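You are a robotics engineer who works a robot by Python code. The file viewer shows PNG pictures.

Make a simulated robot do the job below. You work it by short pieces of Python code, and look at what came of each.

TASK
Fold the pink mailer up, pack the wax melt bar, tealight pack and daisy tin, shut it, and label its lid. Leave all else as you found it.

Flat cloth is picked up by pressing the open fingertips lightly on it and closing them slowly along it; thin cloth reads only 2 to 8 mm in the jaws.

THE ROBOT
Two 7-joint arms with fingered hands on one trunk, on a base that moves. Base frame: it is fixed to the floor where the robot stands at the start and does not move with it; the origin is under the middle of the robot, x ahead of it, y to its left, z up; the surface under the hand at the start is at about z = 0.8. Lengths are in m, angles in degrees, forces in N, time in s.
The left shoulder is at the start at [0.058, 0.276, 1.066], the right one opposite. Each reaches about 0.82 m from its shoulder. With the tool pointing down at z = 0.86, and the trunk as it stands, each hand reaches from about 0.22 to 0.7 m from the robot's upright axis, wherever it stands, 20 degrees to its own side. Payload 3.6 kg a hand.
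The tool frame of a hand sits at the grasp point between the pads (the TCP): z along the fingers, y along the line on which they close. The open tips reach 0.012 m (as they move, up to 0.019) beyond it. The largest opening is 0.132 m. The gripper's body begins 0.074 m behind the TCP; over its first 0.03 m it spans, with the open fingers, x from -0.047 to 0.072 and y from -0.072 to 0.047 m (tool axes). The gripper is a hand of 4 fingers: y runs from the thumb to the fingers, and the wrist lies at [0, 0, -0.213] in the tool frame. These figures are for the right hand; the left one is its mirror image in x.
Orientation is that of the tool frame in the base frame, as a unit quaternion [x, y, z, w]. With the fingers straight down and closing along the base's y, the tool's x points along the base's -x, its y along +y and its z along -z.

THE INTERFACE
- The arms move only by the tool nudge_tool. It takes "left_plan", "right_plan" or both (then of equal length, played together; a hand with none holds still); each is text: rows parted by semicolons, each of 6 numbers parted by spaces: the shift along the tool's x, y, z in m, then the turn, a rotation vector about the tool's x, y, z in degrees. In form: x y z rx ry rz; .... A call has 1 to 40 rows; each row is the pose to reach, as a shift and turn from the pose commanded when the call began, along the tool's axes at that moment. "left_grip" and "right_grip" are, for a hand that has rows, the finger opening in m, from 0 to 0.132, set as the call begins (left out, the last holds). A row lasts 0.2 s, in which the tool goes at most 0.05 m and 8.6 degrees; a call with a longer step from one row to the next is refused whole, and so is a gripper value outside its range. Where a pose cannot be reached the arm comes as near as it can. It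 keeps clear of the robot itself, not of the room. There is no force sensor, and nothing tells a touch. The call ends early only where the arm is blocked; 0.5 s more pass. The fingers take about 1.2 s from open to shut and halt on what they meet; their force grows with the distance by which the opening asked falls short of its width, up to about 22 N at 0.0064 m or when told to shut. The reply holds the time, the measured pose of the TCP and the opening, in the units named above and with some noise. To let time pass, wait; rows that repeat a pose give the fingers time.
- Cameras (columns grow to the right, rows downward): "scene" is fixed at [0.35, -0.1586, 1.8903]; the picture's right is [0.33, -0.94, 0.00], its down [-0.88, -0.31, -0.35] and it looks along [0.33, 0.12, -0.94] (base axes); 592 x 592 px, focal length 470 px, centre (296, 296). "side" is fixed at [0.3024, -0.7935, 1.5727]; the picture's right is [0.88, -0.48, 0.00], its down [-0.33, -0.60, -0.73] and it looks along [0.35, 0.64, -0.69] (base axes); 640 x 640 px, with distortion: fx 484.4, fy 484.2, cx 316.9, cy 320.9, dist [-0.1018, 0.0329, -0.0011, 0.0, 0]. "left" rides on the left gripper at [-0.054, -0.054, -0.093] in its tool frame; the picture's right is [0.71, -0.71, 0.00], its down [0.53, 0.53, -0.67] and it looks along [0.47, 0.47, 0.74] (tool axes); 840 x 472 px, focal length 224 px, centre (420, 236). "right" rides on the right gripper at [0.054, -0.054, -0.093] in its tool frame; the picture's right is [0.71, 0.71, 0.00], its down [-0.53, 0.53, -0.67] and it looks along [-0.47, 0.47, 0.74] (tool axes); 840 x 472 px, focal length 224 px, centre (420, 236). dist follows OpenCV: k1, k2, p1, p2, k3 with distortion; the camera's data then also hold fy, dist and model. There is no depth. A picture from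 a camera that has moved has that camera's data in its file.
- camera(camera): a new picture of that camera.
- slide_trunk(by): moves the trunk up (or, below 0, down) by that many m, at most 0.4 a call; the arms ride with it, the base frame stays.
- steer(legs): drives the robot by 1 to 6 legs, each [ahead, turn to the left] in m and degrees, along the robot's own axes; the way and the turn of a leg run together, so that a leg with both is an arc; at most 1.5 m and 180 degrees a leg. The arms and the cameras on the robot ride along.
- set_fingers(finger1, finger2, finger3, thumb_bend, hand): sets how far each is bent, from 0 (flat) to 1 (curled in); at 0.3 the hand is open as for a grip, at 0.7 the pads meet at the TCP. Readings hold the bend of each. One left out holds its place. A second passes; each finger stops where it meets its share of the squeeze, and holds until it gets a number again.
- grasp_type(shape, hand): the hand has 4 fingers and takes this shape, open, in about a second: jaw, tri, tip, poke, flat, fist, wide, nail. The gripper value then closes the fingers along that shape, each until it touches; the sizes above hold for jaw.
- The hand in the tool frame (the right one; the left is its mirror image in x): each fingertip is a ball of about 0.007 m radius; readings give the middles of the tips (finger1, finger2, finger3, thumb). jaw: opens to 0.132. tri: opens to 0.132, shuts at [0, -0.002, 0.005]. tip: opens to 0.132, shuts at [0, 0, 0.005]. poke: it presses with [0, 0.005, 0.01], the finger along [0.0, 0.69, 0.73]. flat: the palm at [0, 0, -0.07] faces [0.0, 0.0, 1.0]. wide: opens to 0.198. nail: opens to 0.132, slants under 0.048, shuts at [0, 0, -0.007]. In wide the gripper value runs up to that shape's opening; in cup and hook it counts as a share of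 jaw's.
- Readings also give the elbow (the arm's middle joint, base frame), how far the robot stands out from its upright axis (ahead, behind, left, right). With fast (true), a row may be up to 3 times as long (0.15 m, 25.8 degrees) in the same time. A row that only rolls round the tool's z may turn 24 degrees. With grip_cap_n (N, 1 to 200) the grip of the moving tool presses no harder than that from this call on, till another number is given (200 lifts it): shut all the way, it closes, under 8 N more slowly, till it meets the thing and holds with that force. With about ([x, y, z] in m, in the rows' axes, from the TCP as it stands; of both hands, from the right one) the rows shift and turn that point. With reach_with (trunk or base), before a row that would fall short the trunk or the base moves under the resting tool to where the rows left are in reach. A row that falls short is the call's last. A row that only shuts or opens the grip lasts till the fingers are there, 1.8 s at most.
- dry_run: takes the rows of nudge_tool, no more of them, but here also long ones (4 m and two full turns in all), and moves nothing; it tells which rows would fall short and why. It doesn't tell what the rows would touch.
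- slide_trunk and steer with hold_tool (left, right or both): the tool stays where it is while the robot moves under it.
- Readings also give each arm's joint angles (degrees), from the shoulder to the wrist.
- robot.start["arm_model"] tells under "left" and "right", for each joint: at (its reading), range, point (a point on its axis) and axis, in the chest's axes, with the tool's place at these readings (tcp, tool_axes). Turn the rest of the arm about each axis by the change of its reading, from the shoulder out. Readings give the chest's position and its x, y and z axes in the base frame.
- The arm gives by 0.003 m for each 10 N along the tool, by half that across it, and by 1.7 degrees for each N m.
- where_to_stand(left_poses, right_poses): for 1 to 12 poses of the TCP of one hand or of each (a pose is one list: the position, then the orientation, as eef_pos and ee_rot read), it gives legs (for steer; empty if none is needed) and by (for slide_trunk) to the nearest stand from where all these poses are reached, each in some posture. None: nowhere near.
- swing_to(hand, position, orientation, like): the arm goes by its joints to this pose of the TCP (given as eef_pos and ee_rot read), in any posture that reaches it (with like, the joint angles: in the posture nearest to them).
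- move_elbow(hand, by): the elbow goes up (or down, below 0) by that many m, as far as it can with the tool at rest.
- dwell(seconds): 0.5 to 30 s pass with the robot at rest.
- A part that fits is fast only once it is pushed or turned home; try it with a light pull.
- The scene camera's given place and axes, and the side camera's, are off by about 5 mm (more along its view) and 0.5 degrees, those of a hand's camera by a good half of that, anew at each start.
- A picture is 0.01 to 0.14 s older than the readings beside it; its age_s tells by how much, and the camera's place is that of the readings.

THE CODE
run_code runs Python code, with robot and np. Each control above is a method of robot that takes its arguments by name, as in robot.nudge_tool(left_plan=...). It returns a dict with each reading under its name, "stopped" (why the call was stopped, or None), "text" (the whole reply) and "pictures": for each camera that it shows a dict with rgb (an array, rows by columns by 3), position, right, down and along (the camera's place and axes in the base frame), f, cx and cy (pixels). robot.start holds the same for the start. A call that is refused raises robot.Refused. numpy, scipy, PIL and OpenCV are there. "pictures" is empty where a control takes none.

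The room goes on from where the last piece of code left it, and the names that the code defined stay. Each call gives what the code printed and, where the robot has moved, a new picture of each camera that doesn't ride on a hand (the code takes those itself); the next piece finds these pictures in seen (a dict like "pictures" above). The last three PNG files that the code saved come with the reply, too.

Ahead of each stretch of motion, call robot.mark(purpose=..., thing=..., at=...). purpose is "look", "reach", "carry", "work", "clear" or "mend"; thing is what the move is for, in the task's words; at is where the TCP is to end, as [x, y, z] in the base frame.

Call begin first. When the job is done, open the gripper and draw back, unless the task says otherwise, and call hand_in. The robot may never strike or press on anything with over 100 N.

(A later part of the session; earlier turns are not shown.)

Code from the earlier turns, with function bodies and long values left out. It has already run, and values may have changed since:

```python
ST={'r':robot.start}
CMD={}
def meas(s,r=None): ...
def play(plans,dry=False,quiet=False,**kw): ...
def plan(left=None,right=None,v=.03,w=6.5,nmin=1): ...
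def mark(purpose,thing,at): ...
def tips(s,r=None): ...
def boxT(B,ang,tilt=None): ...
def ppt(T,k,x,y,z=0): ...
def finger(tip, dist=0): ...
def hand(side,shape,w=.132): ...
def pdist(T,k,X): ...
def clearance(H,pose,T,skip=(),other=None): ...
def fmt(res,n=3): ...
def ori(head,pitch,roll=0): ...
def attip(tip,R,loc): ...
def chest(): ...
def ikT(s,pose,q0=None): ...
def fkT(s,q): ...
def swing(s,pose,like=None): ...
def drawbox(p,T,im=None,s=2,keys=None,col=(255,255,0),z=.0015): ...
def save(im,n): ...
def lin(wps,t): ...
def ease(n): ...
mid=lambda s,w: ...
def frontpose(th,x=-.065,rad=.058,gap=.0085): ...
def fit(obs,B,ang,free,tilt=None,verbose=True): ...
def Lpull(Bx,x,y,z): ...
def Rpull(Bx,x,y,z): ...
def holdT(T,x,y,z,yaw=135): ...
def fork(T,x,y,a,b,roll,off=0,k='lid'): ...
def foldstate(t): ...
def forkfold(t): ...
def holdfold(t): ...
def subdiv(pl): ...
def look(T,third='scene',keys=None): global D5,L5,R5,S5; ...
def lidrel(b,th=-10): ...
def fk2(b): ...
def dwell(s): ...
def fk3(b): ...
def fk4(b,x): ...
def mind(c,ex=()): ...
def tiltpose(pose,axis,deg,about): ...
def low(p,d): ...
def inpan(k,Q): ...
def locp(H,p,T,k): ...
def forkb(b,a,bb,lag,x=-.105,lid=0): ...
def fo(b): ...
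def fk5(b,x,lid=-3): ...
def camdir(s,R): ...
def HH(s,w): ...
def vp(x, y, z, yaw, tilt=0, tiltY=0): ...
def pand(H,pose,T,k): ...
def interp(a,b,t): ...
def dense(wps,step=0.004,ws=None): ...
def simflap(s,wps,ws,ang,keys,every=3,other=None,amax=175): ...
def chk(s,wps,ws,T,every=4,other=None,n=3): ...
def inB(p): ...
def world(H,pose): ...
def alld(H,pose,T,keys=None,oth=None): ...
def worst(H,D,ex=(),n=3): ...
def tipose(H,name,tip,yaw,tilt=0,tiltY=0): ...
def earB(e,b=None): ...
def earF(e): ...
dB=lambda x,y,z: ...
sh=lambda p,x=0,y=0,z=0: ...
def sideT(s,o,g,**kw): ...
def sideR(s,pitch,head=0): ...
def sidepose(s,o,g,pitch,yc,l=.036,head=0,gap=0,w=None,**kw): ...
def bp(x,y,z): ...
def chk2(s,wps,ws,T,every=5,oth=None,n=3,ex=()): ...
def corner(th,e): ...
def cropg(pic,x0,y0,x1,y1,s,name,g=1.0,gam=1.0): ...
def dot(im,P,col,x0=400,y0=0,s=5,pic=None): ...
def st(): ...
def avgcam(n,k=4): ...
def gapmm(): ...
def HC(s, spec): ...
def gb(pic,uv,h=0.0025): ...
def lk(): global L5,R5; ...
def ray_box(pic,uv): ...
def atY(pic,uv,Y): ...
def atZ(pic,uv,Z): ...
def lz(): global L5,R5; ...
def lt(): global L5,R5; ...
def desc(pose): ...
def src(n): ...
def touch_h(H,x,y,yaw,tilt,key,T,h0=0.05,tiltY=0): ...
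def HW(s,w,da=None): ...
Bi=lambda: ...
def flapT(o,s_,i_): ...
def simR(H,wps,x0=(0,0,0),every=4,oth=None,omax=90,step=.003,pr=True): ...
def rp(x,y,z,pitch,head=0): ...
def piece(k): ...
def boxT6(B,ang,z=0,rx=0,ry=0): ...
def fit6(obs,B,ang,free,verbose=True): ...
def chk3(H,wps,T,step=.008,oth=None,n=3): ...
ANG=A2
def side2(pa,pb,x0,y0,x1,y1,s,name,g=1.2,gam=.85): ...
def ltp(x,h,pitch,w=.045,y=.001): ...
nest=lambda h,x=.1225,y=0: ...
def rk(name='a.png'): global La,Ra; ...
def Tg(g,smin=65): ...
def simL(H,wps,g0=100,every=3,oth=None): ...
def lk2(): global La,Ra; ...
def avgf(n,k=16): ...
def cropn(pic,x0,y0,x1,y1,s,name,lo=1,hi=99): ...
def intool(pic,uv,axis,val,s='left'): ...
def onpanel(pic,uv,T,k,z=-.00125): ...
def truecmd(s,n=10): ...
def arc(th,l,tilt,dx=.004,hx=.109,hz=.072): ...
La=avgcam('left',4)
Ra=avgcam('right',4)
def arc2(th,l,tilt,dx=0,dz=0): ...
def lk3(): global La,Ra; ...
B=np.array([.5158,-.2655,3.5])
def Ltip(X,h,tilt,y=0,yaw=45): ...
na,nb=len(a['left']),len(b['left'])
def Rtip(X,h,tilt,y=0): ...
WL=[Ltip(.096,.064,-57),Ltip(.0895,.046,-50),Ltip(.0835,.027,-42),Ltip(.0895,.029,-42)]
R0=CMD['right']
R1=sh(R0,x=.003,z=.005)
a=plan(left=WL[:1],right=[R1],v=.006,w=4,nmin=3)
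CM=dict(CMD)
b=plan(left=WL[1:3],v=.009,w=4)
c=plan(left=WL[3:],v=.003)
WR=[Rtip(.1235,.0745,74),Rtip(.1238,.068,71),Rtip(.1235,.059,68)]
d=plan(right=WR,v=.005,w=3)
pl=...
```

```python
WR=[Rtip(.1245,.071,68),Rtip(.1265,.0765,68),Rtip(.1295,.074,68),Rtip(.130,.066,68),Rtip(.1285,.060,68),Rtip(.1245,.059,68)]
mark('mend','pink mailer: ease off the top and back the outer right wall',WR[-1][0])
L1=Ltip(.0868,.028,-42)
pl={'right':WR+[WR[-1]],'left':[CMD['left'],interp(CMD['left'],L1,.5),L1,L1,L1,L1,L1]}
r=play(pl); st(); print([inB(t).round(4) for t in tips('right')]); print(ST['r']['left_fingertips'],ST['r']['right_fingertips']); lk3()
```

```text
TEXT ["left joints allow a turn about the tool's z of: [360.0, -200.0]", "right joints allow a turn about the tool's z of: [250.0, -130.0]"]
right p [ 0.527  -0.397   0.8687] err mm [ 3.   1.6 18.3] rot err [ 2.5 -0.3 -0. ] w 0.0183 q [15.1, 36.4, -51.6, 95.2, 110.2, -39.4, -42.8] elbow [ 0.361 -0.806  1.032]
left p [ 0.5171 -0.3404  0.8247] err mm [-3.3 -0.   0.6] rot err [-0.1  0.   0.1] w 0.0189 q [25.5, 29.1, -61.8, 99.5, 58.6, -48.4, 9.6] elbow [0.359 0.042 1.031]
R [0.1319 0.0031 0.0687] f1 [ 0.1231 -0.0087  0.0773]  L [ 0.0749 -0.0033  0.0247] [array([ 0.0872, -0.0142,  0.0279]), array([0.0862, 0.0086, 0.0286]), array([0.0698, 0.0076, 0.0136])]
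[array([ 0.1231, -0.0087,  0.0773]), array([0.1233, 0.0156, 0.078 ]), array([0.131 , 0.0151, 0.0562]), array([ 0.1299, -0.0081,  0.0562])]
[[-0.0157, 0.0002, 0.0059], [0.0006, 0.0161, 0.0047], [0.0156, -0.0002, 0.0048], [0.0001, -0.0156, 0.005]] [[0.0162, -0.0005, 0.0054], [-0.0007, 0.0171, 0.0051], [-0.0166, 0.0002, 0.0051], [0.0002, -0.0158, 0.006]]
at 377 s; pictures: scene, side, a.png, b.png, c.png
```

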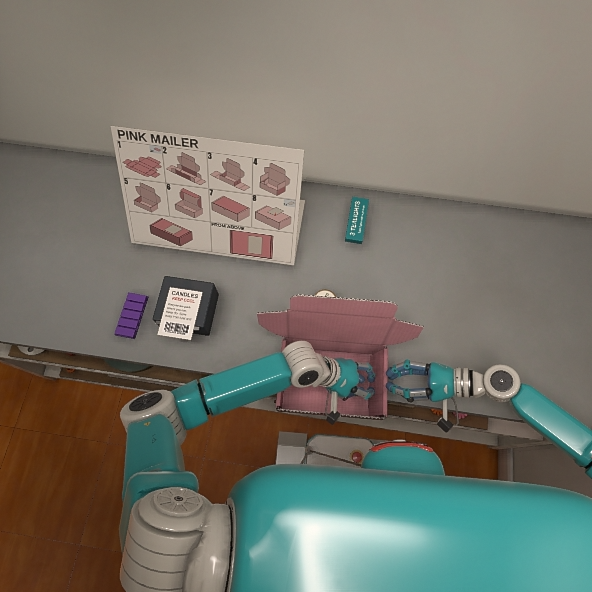

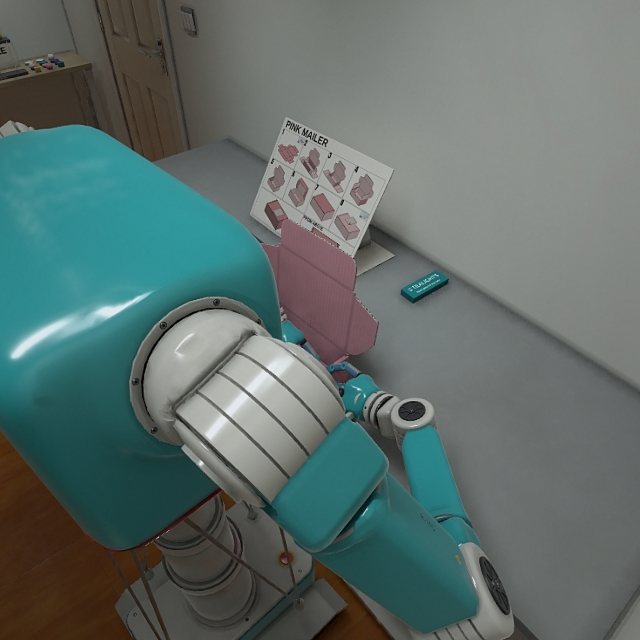

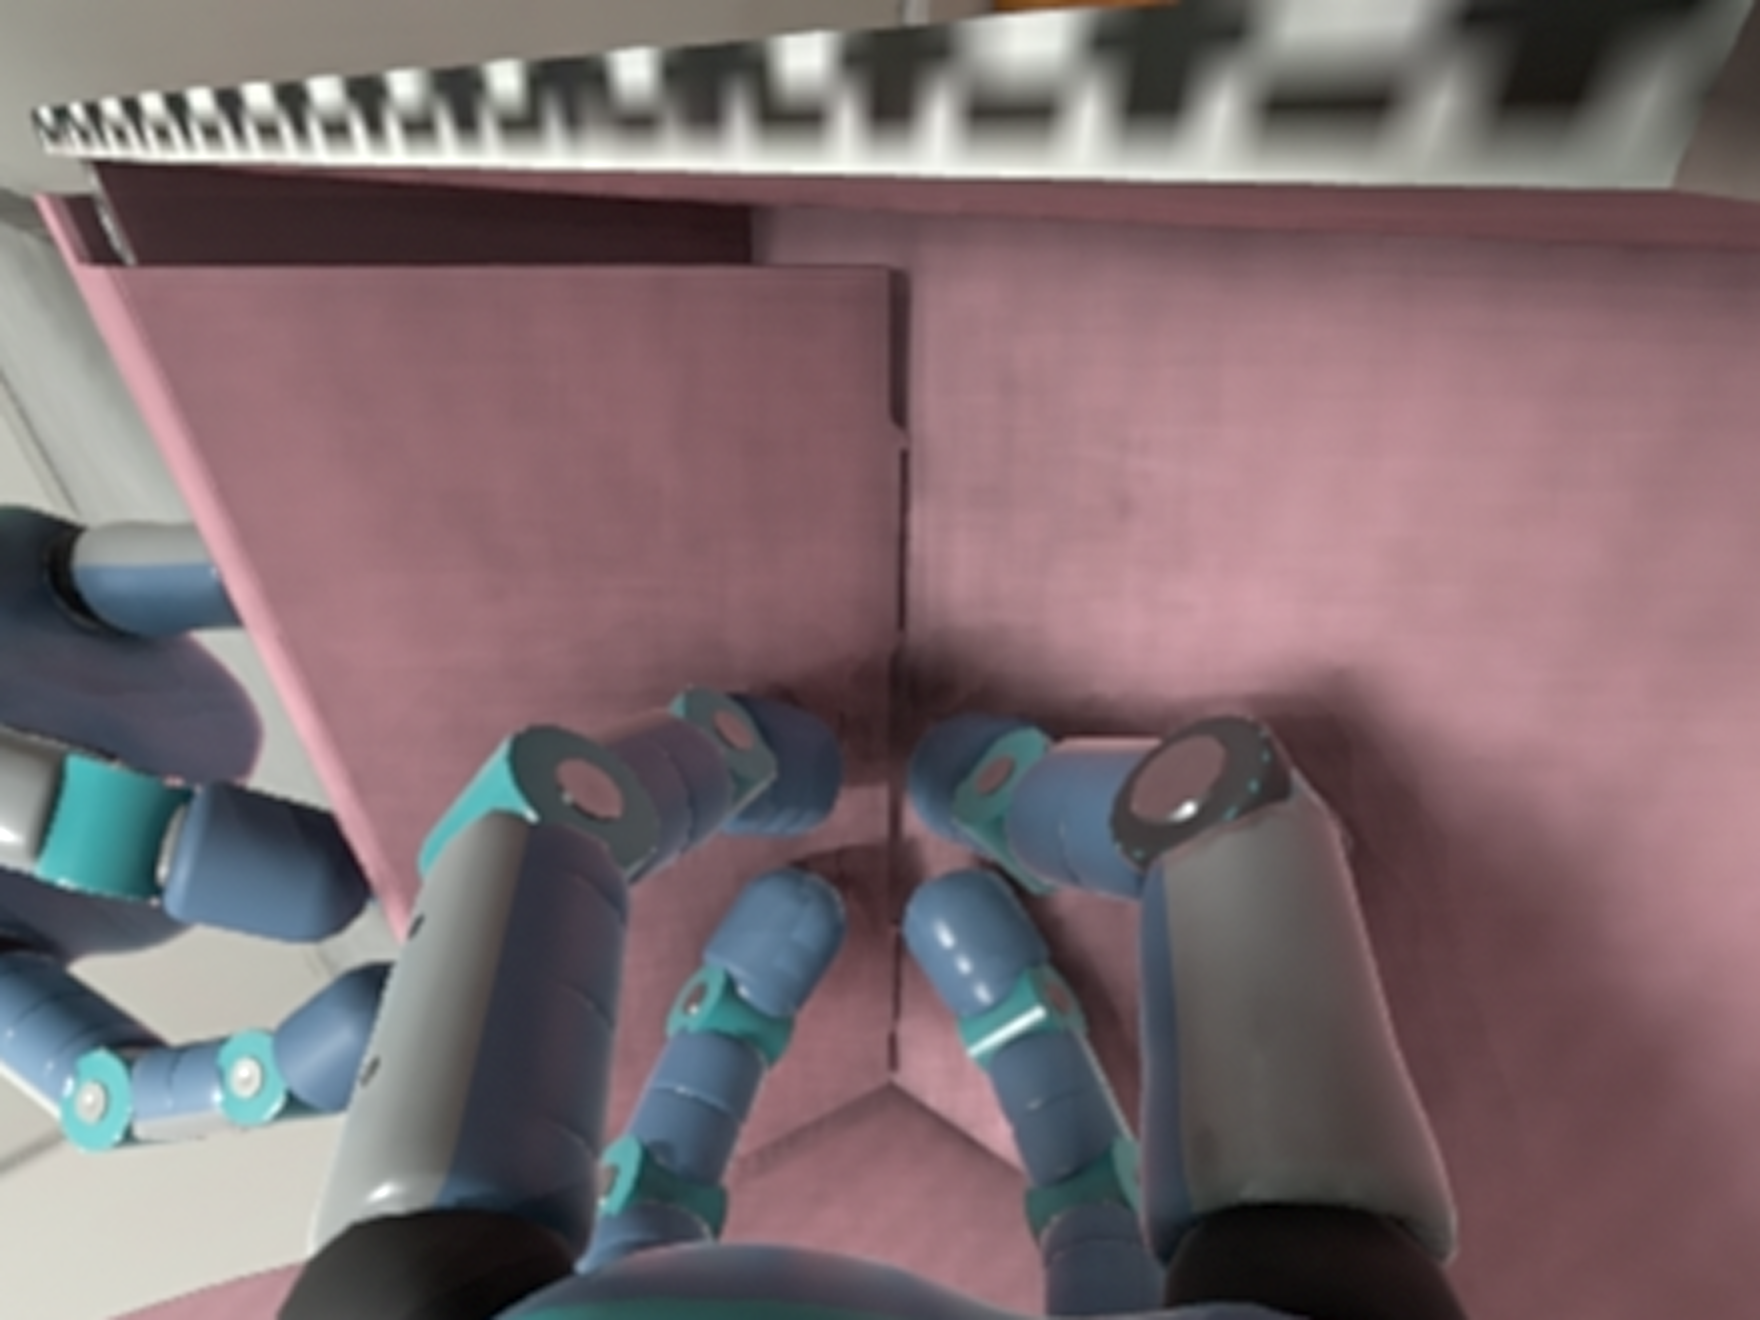

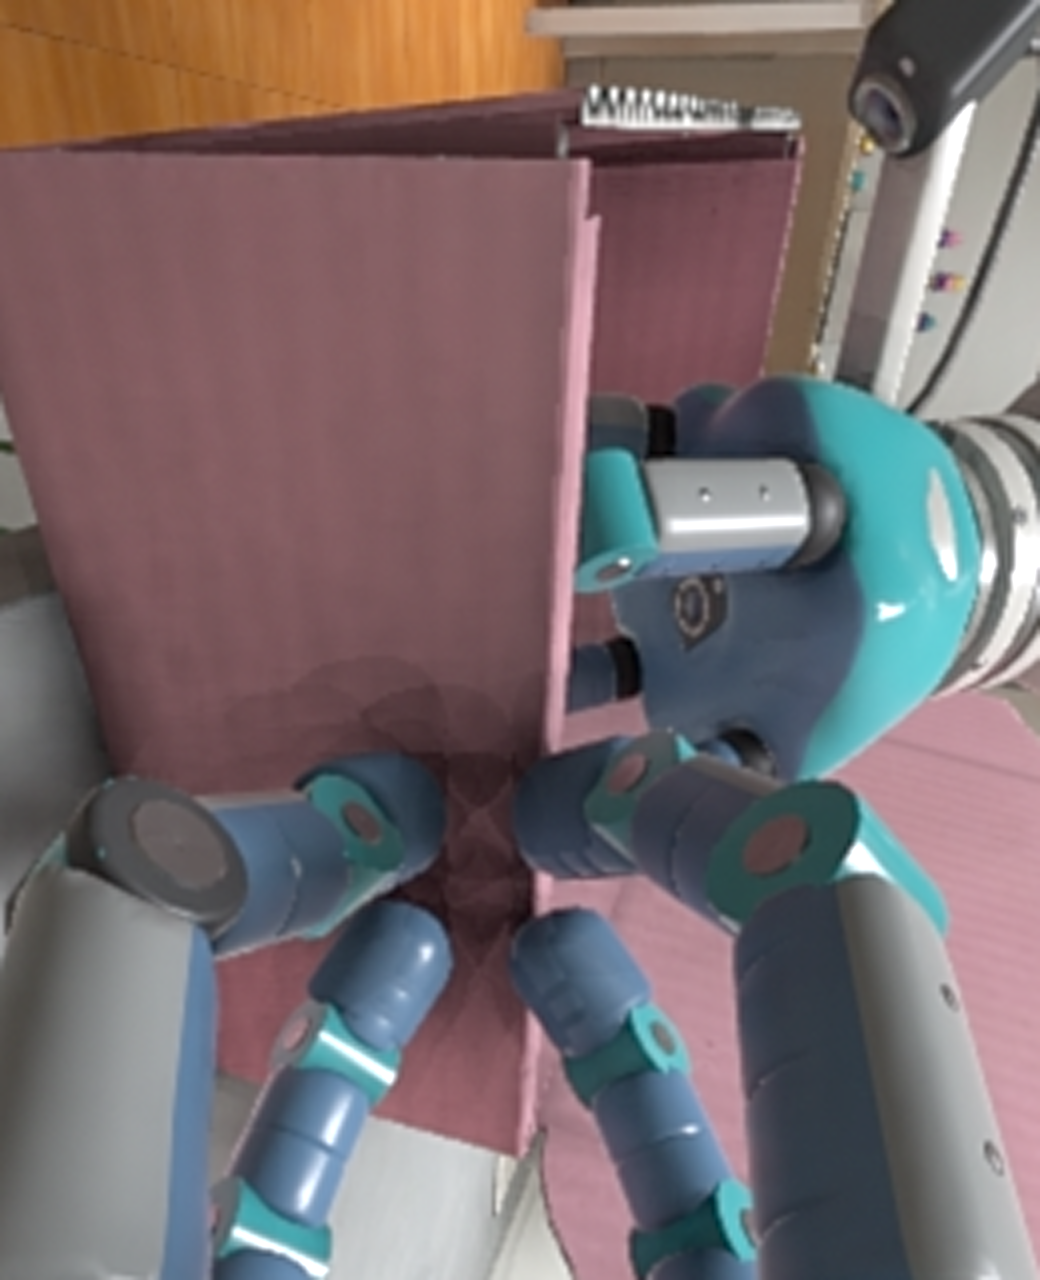

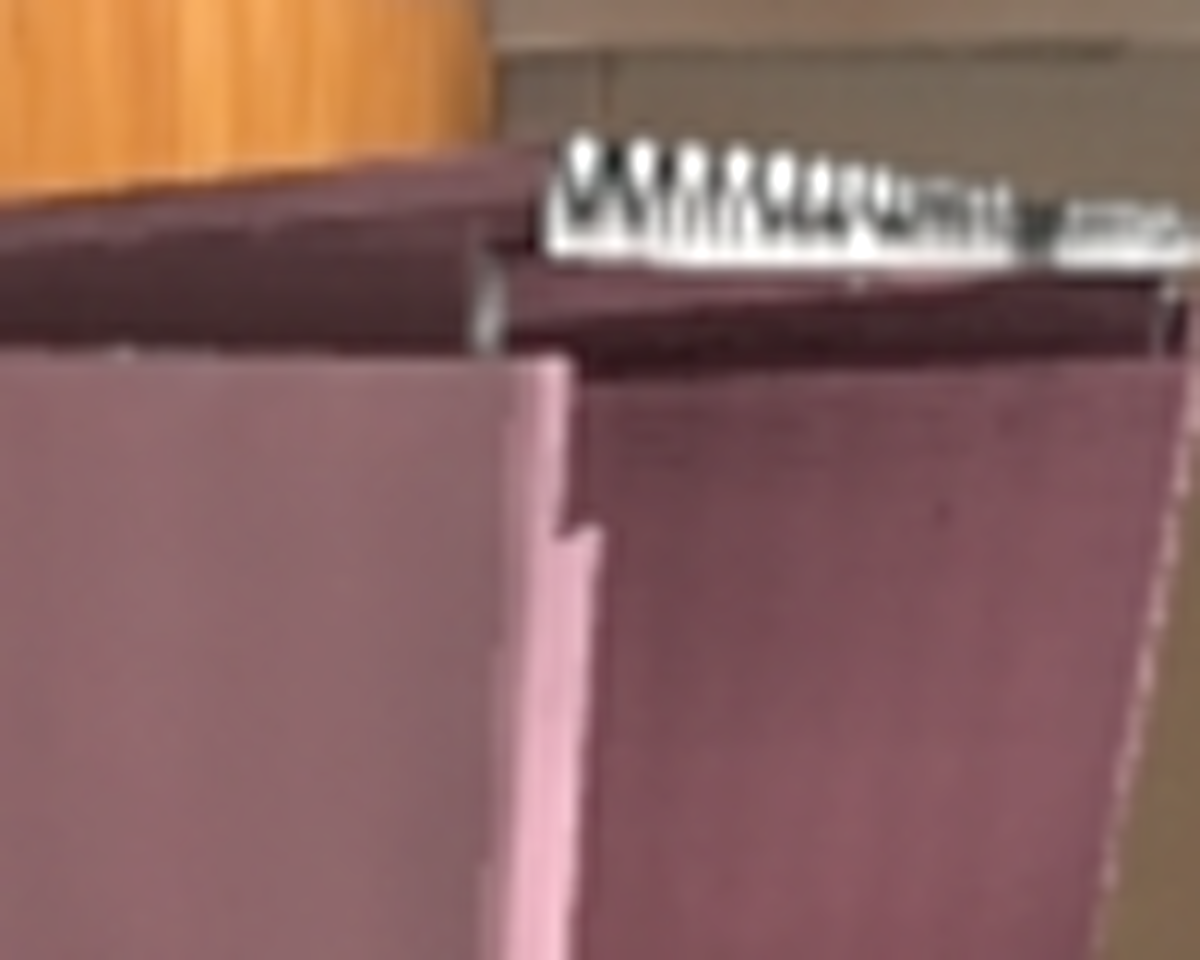

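```python
print(ST['r']['text']); print(ST['r'].get('stopped'))
for s in('left','right'):
    c=truecmd(s,6); print(s,'true cmd',inB(c).round(4),'my cmd',inB(CMD[s][0]).round(4),'meas',inB(meas(s)[0]).round(4))
print(robot.dry_run(right_plan='0 0 0 0 0 0')['text'])
Sa=avgcam('scene',2); Da=avgcam('side',2); cropg(Sa,340,320,592,500,6,'a.png',1.2,.9); cropg(Da,290,320,560,640,4,'b.png',1.6,.8); cropg(La,0,0,420,472,3,'c.png',1.3,.8)
```

```text
clock: 377.2
left_eef_pos: [0.5705, -0.2405, 0.8247]
left_ee_rot: [0.812, 0.46, -0.096, 0.346]
left_gripper_width: 0.0189
left_shape: jaw
left_bend: [0.64, 0.64, 0.65, 0.64]
left_fingertips: [[-0.0157, 0.0002, 0.0059], [0.0006, 0.0161, 0.0047], [0.0156, -0.0002, 0.0048], [0.0001, -0.0156, 0.005]]
left_joint angles: [25.5, 29.1, -61.8, 99.5, 58.6, -48.4, 9.6]
left_elbow: [0.345, 0.1062, 1.0309]
right_eef_pos: [0.5905, -0.2943, 0.8687]
right_ee_rot: [0.216, 0.787, 0.504, -0.281]
right_gripper_width: 0.0183
right_shape: jaw
right_bend: [0.64, 0.64, 0.64, 0.65]
right_fingertips: [[0.0162, -0.0005, 0.0054], [-0.0007, 0.0171, 0.0051], [-0.0166, 0.0002, 0.0051], [0.0002, -0.0158, 0.006]]
right_joint angles: [15.1, 36.4, -51.6, 95.2, 110.2, -39.4, -42.8]
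right_elbow: [0.5022, -0.7264, 1.0324]
left joints allow a turn about the tool's z of: [360.0, -200.0]
right joints allow a turn about the tool's z of: [250.0, -130.0]
trunk travel left (down, up): [-0.556, 0.119]
robot x, y, heading: [0.2749, -0.3257, 14.5]
stands out: [0.364, 0.261, 0.47, 0.522]
chest position: [0.2709, -0.3244, 1.2787]
chest axes: [[0.9684, 0.2496, -0.002], [-0.2496, 0.9684, 0.0], [0.002, 0.0005, 1.0]]
None
left true cmd [ 0.0755 -0.0012  0.0236] my cmd [0.075  0.     0.0241] meas [ 0.0749 -0.0033  0.0247]
right true cmd [0.1338 0.0001 0.0499] my cmd [ 0.1334 -0.      0.0504] meas [0.1319 0.0031 0.0687]
every row is in reach
right fingertips at the last pose, as now bent (base frame): [[0.575, -0.291, 0.858], [0.597, -0.285, 0.859], [0.599, -0.293, 0.837], [0.577, -0.299, 0.837]]
at 377 s; pictures: scene, side, a.png, b.png, c.png
```

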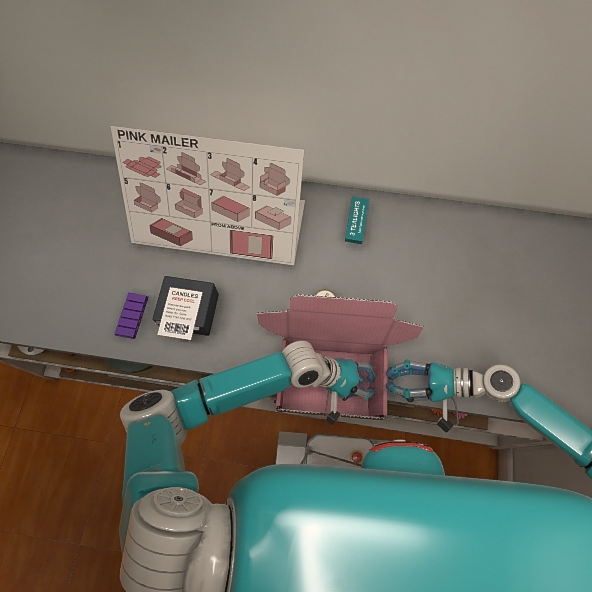

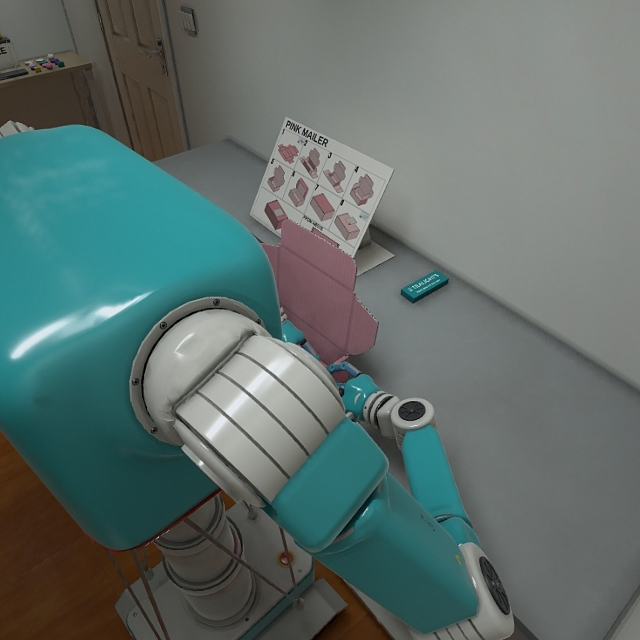

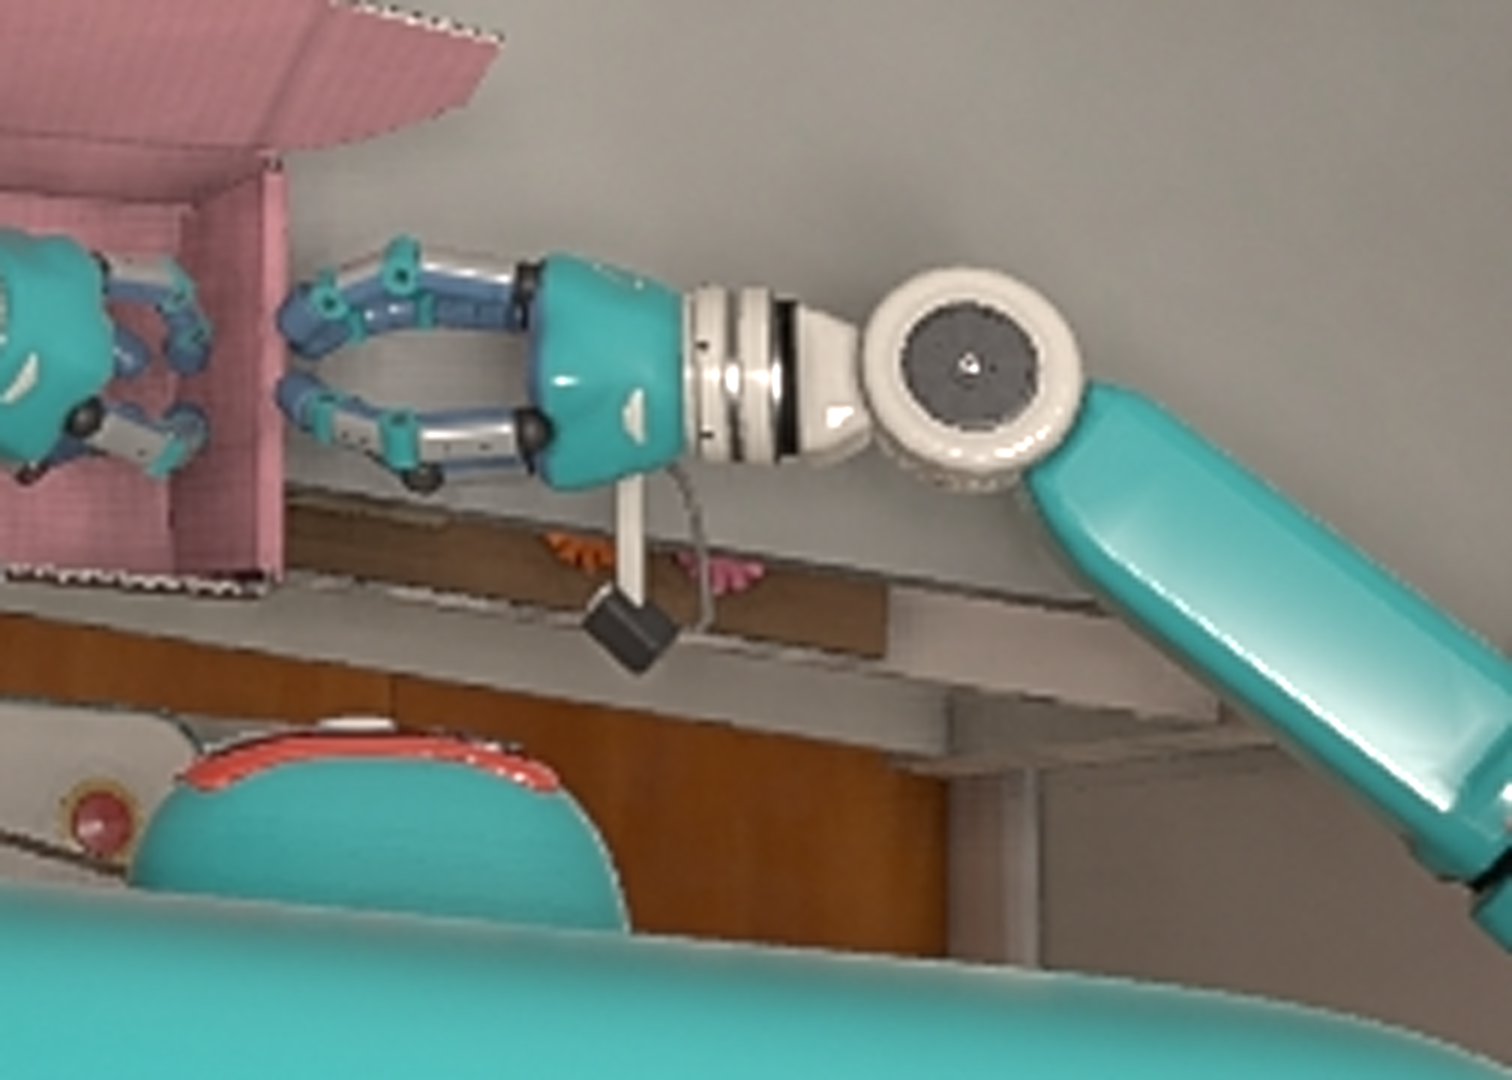

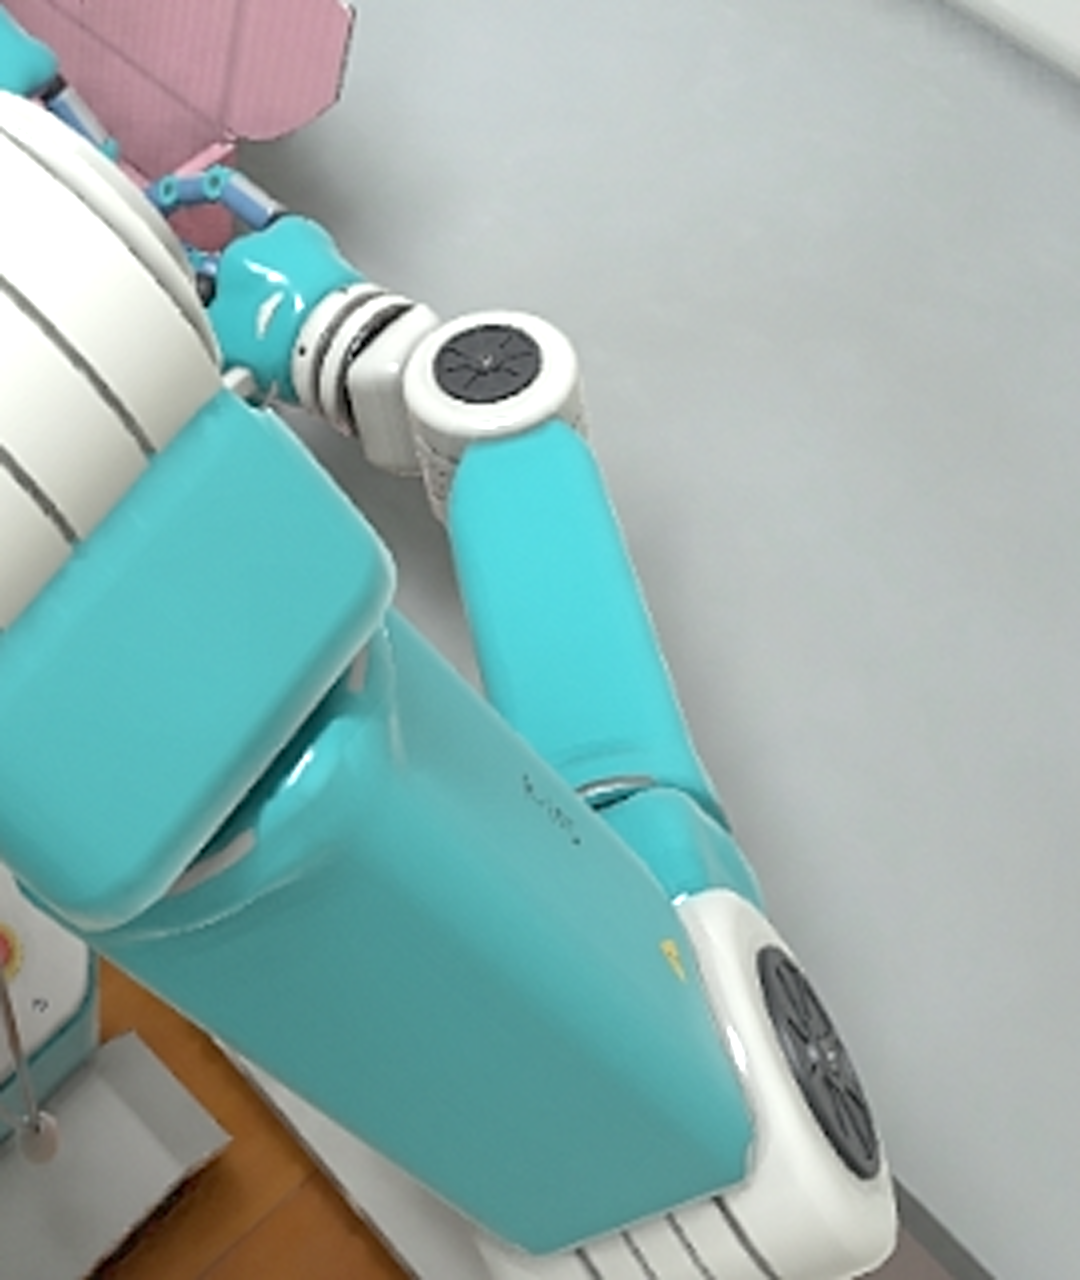

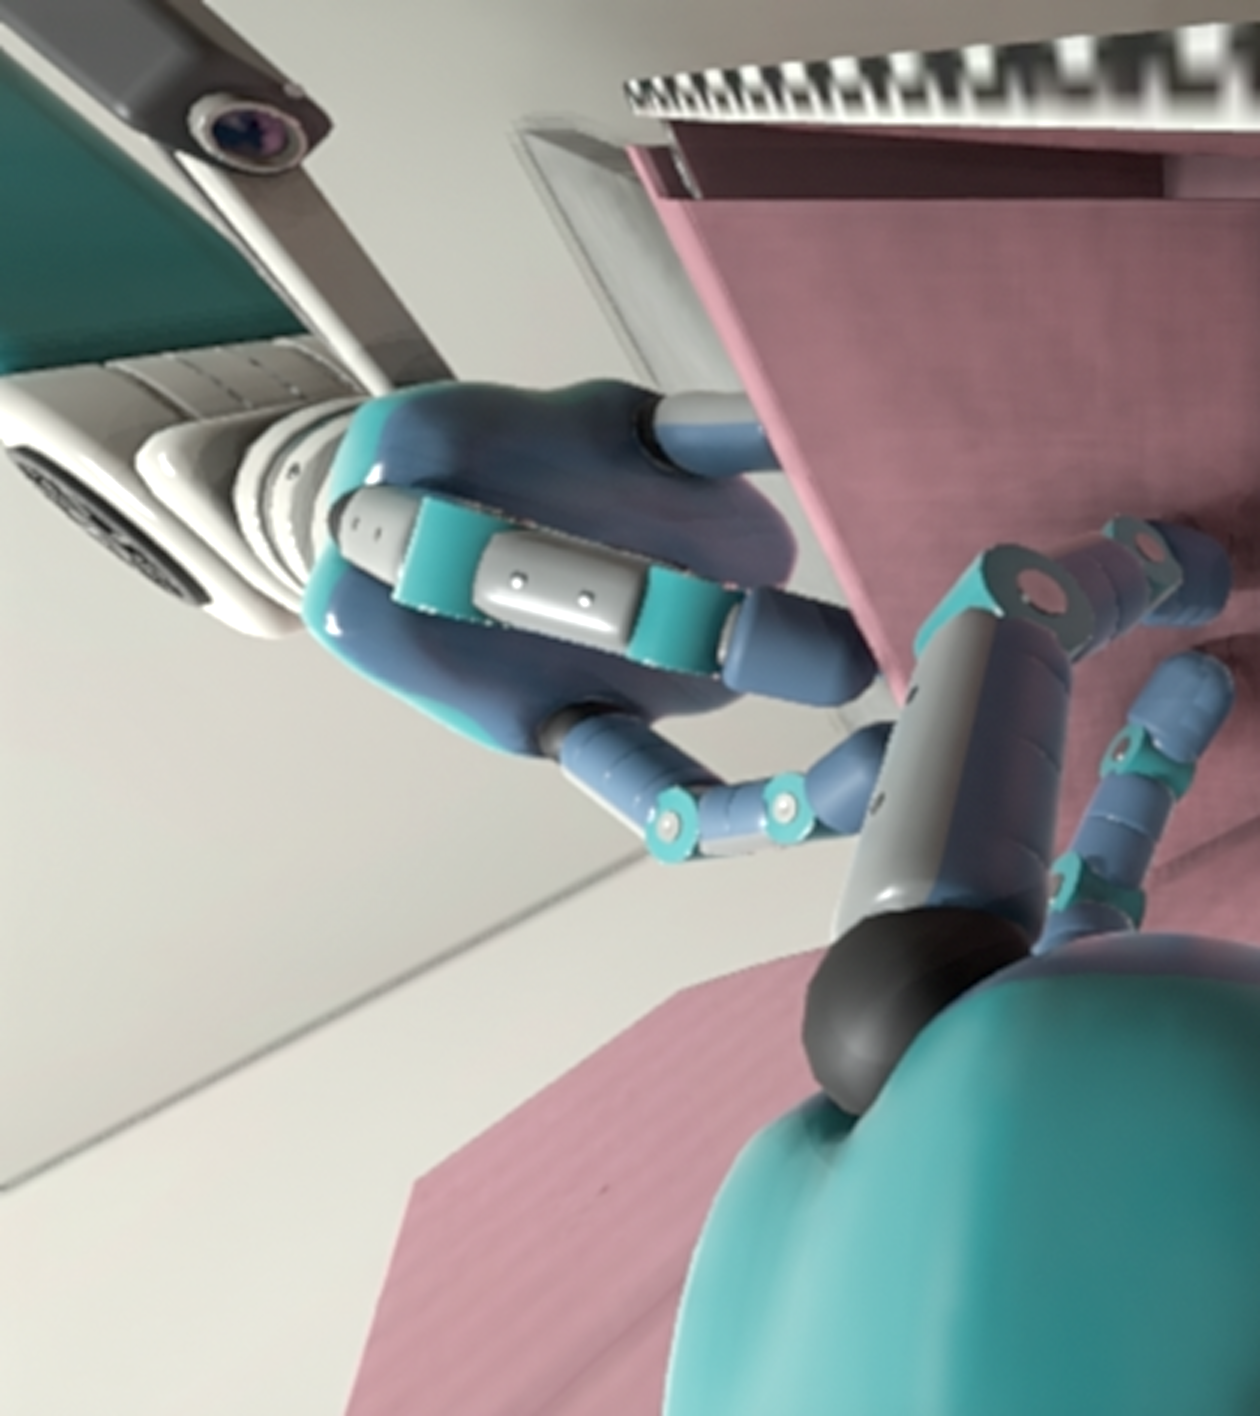

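```python
WR=[Rtip(.1245,.068,68),Rtip(.125,.075,68),Rtip(.1255,.0785,68)]
mark('mend','pink mailer: take the load off the right wall',WR[-1][0])
r=play({'right':WR}); st(); print([inB(t).round(4) for t in tips('right')]); print(ST['r']['right_fingertips'],ST['r']['chest position'] if 'chest position' in ST['r'] else ''); lk3()
```

```text
TEXT ["right joints allow a turn about the tool's z of: [250.0, -130.0]"]
right p [ 0.5251 -0.3979  0.8729] err mm [1.1 1.8 3. ] rot err [0.6 0.1 0. ] w 0.0156 q [16.0, 38.3, -53.0, 98.2, 107.1, -37.9, -37.8] elbow [ 0.363 -0.81   1.038]
R [0.1327 0.0012 0.0729] f1 [ 0.1259 -0.0064  0.0785]  L [ 0.0755 -0.0027  0.0242] [array([ 0.0869, -0.0141,  0.0286]), array([0.0873, 0.0082, 0.0269]), array([0.0704, 0.0082, 0.0131])]
[array([ 0.1259, -0.0064,  0.0785]), array([0.1247, 0.0101, 0.0792]), array([0.1322, 0.0131, 0.0602]), array([ 0.1311, -0.0101,  0.0605])]
[[0.0108, 0.0001, 0.0043], [-0.0001, 0.0125, 0.0051], [-0.0166, 0.0002, 0.0051], [0.0002, -0.0158, 0.006]] [0.2733, -0.3254, 1.2805]
at 378 s; pictures: scene, side, a.png, b.png, c.png
```

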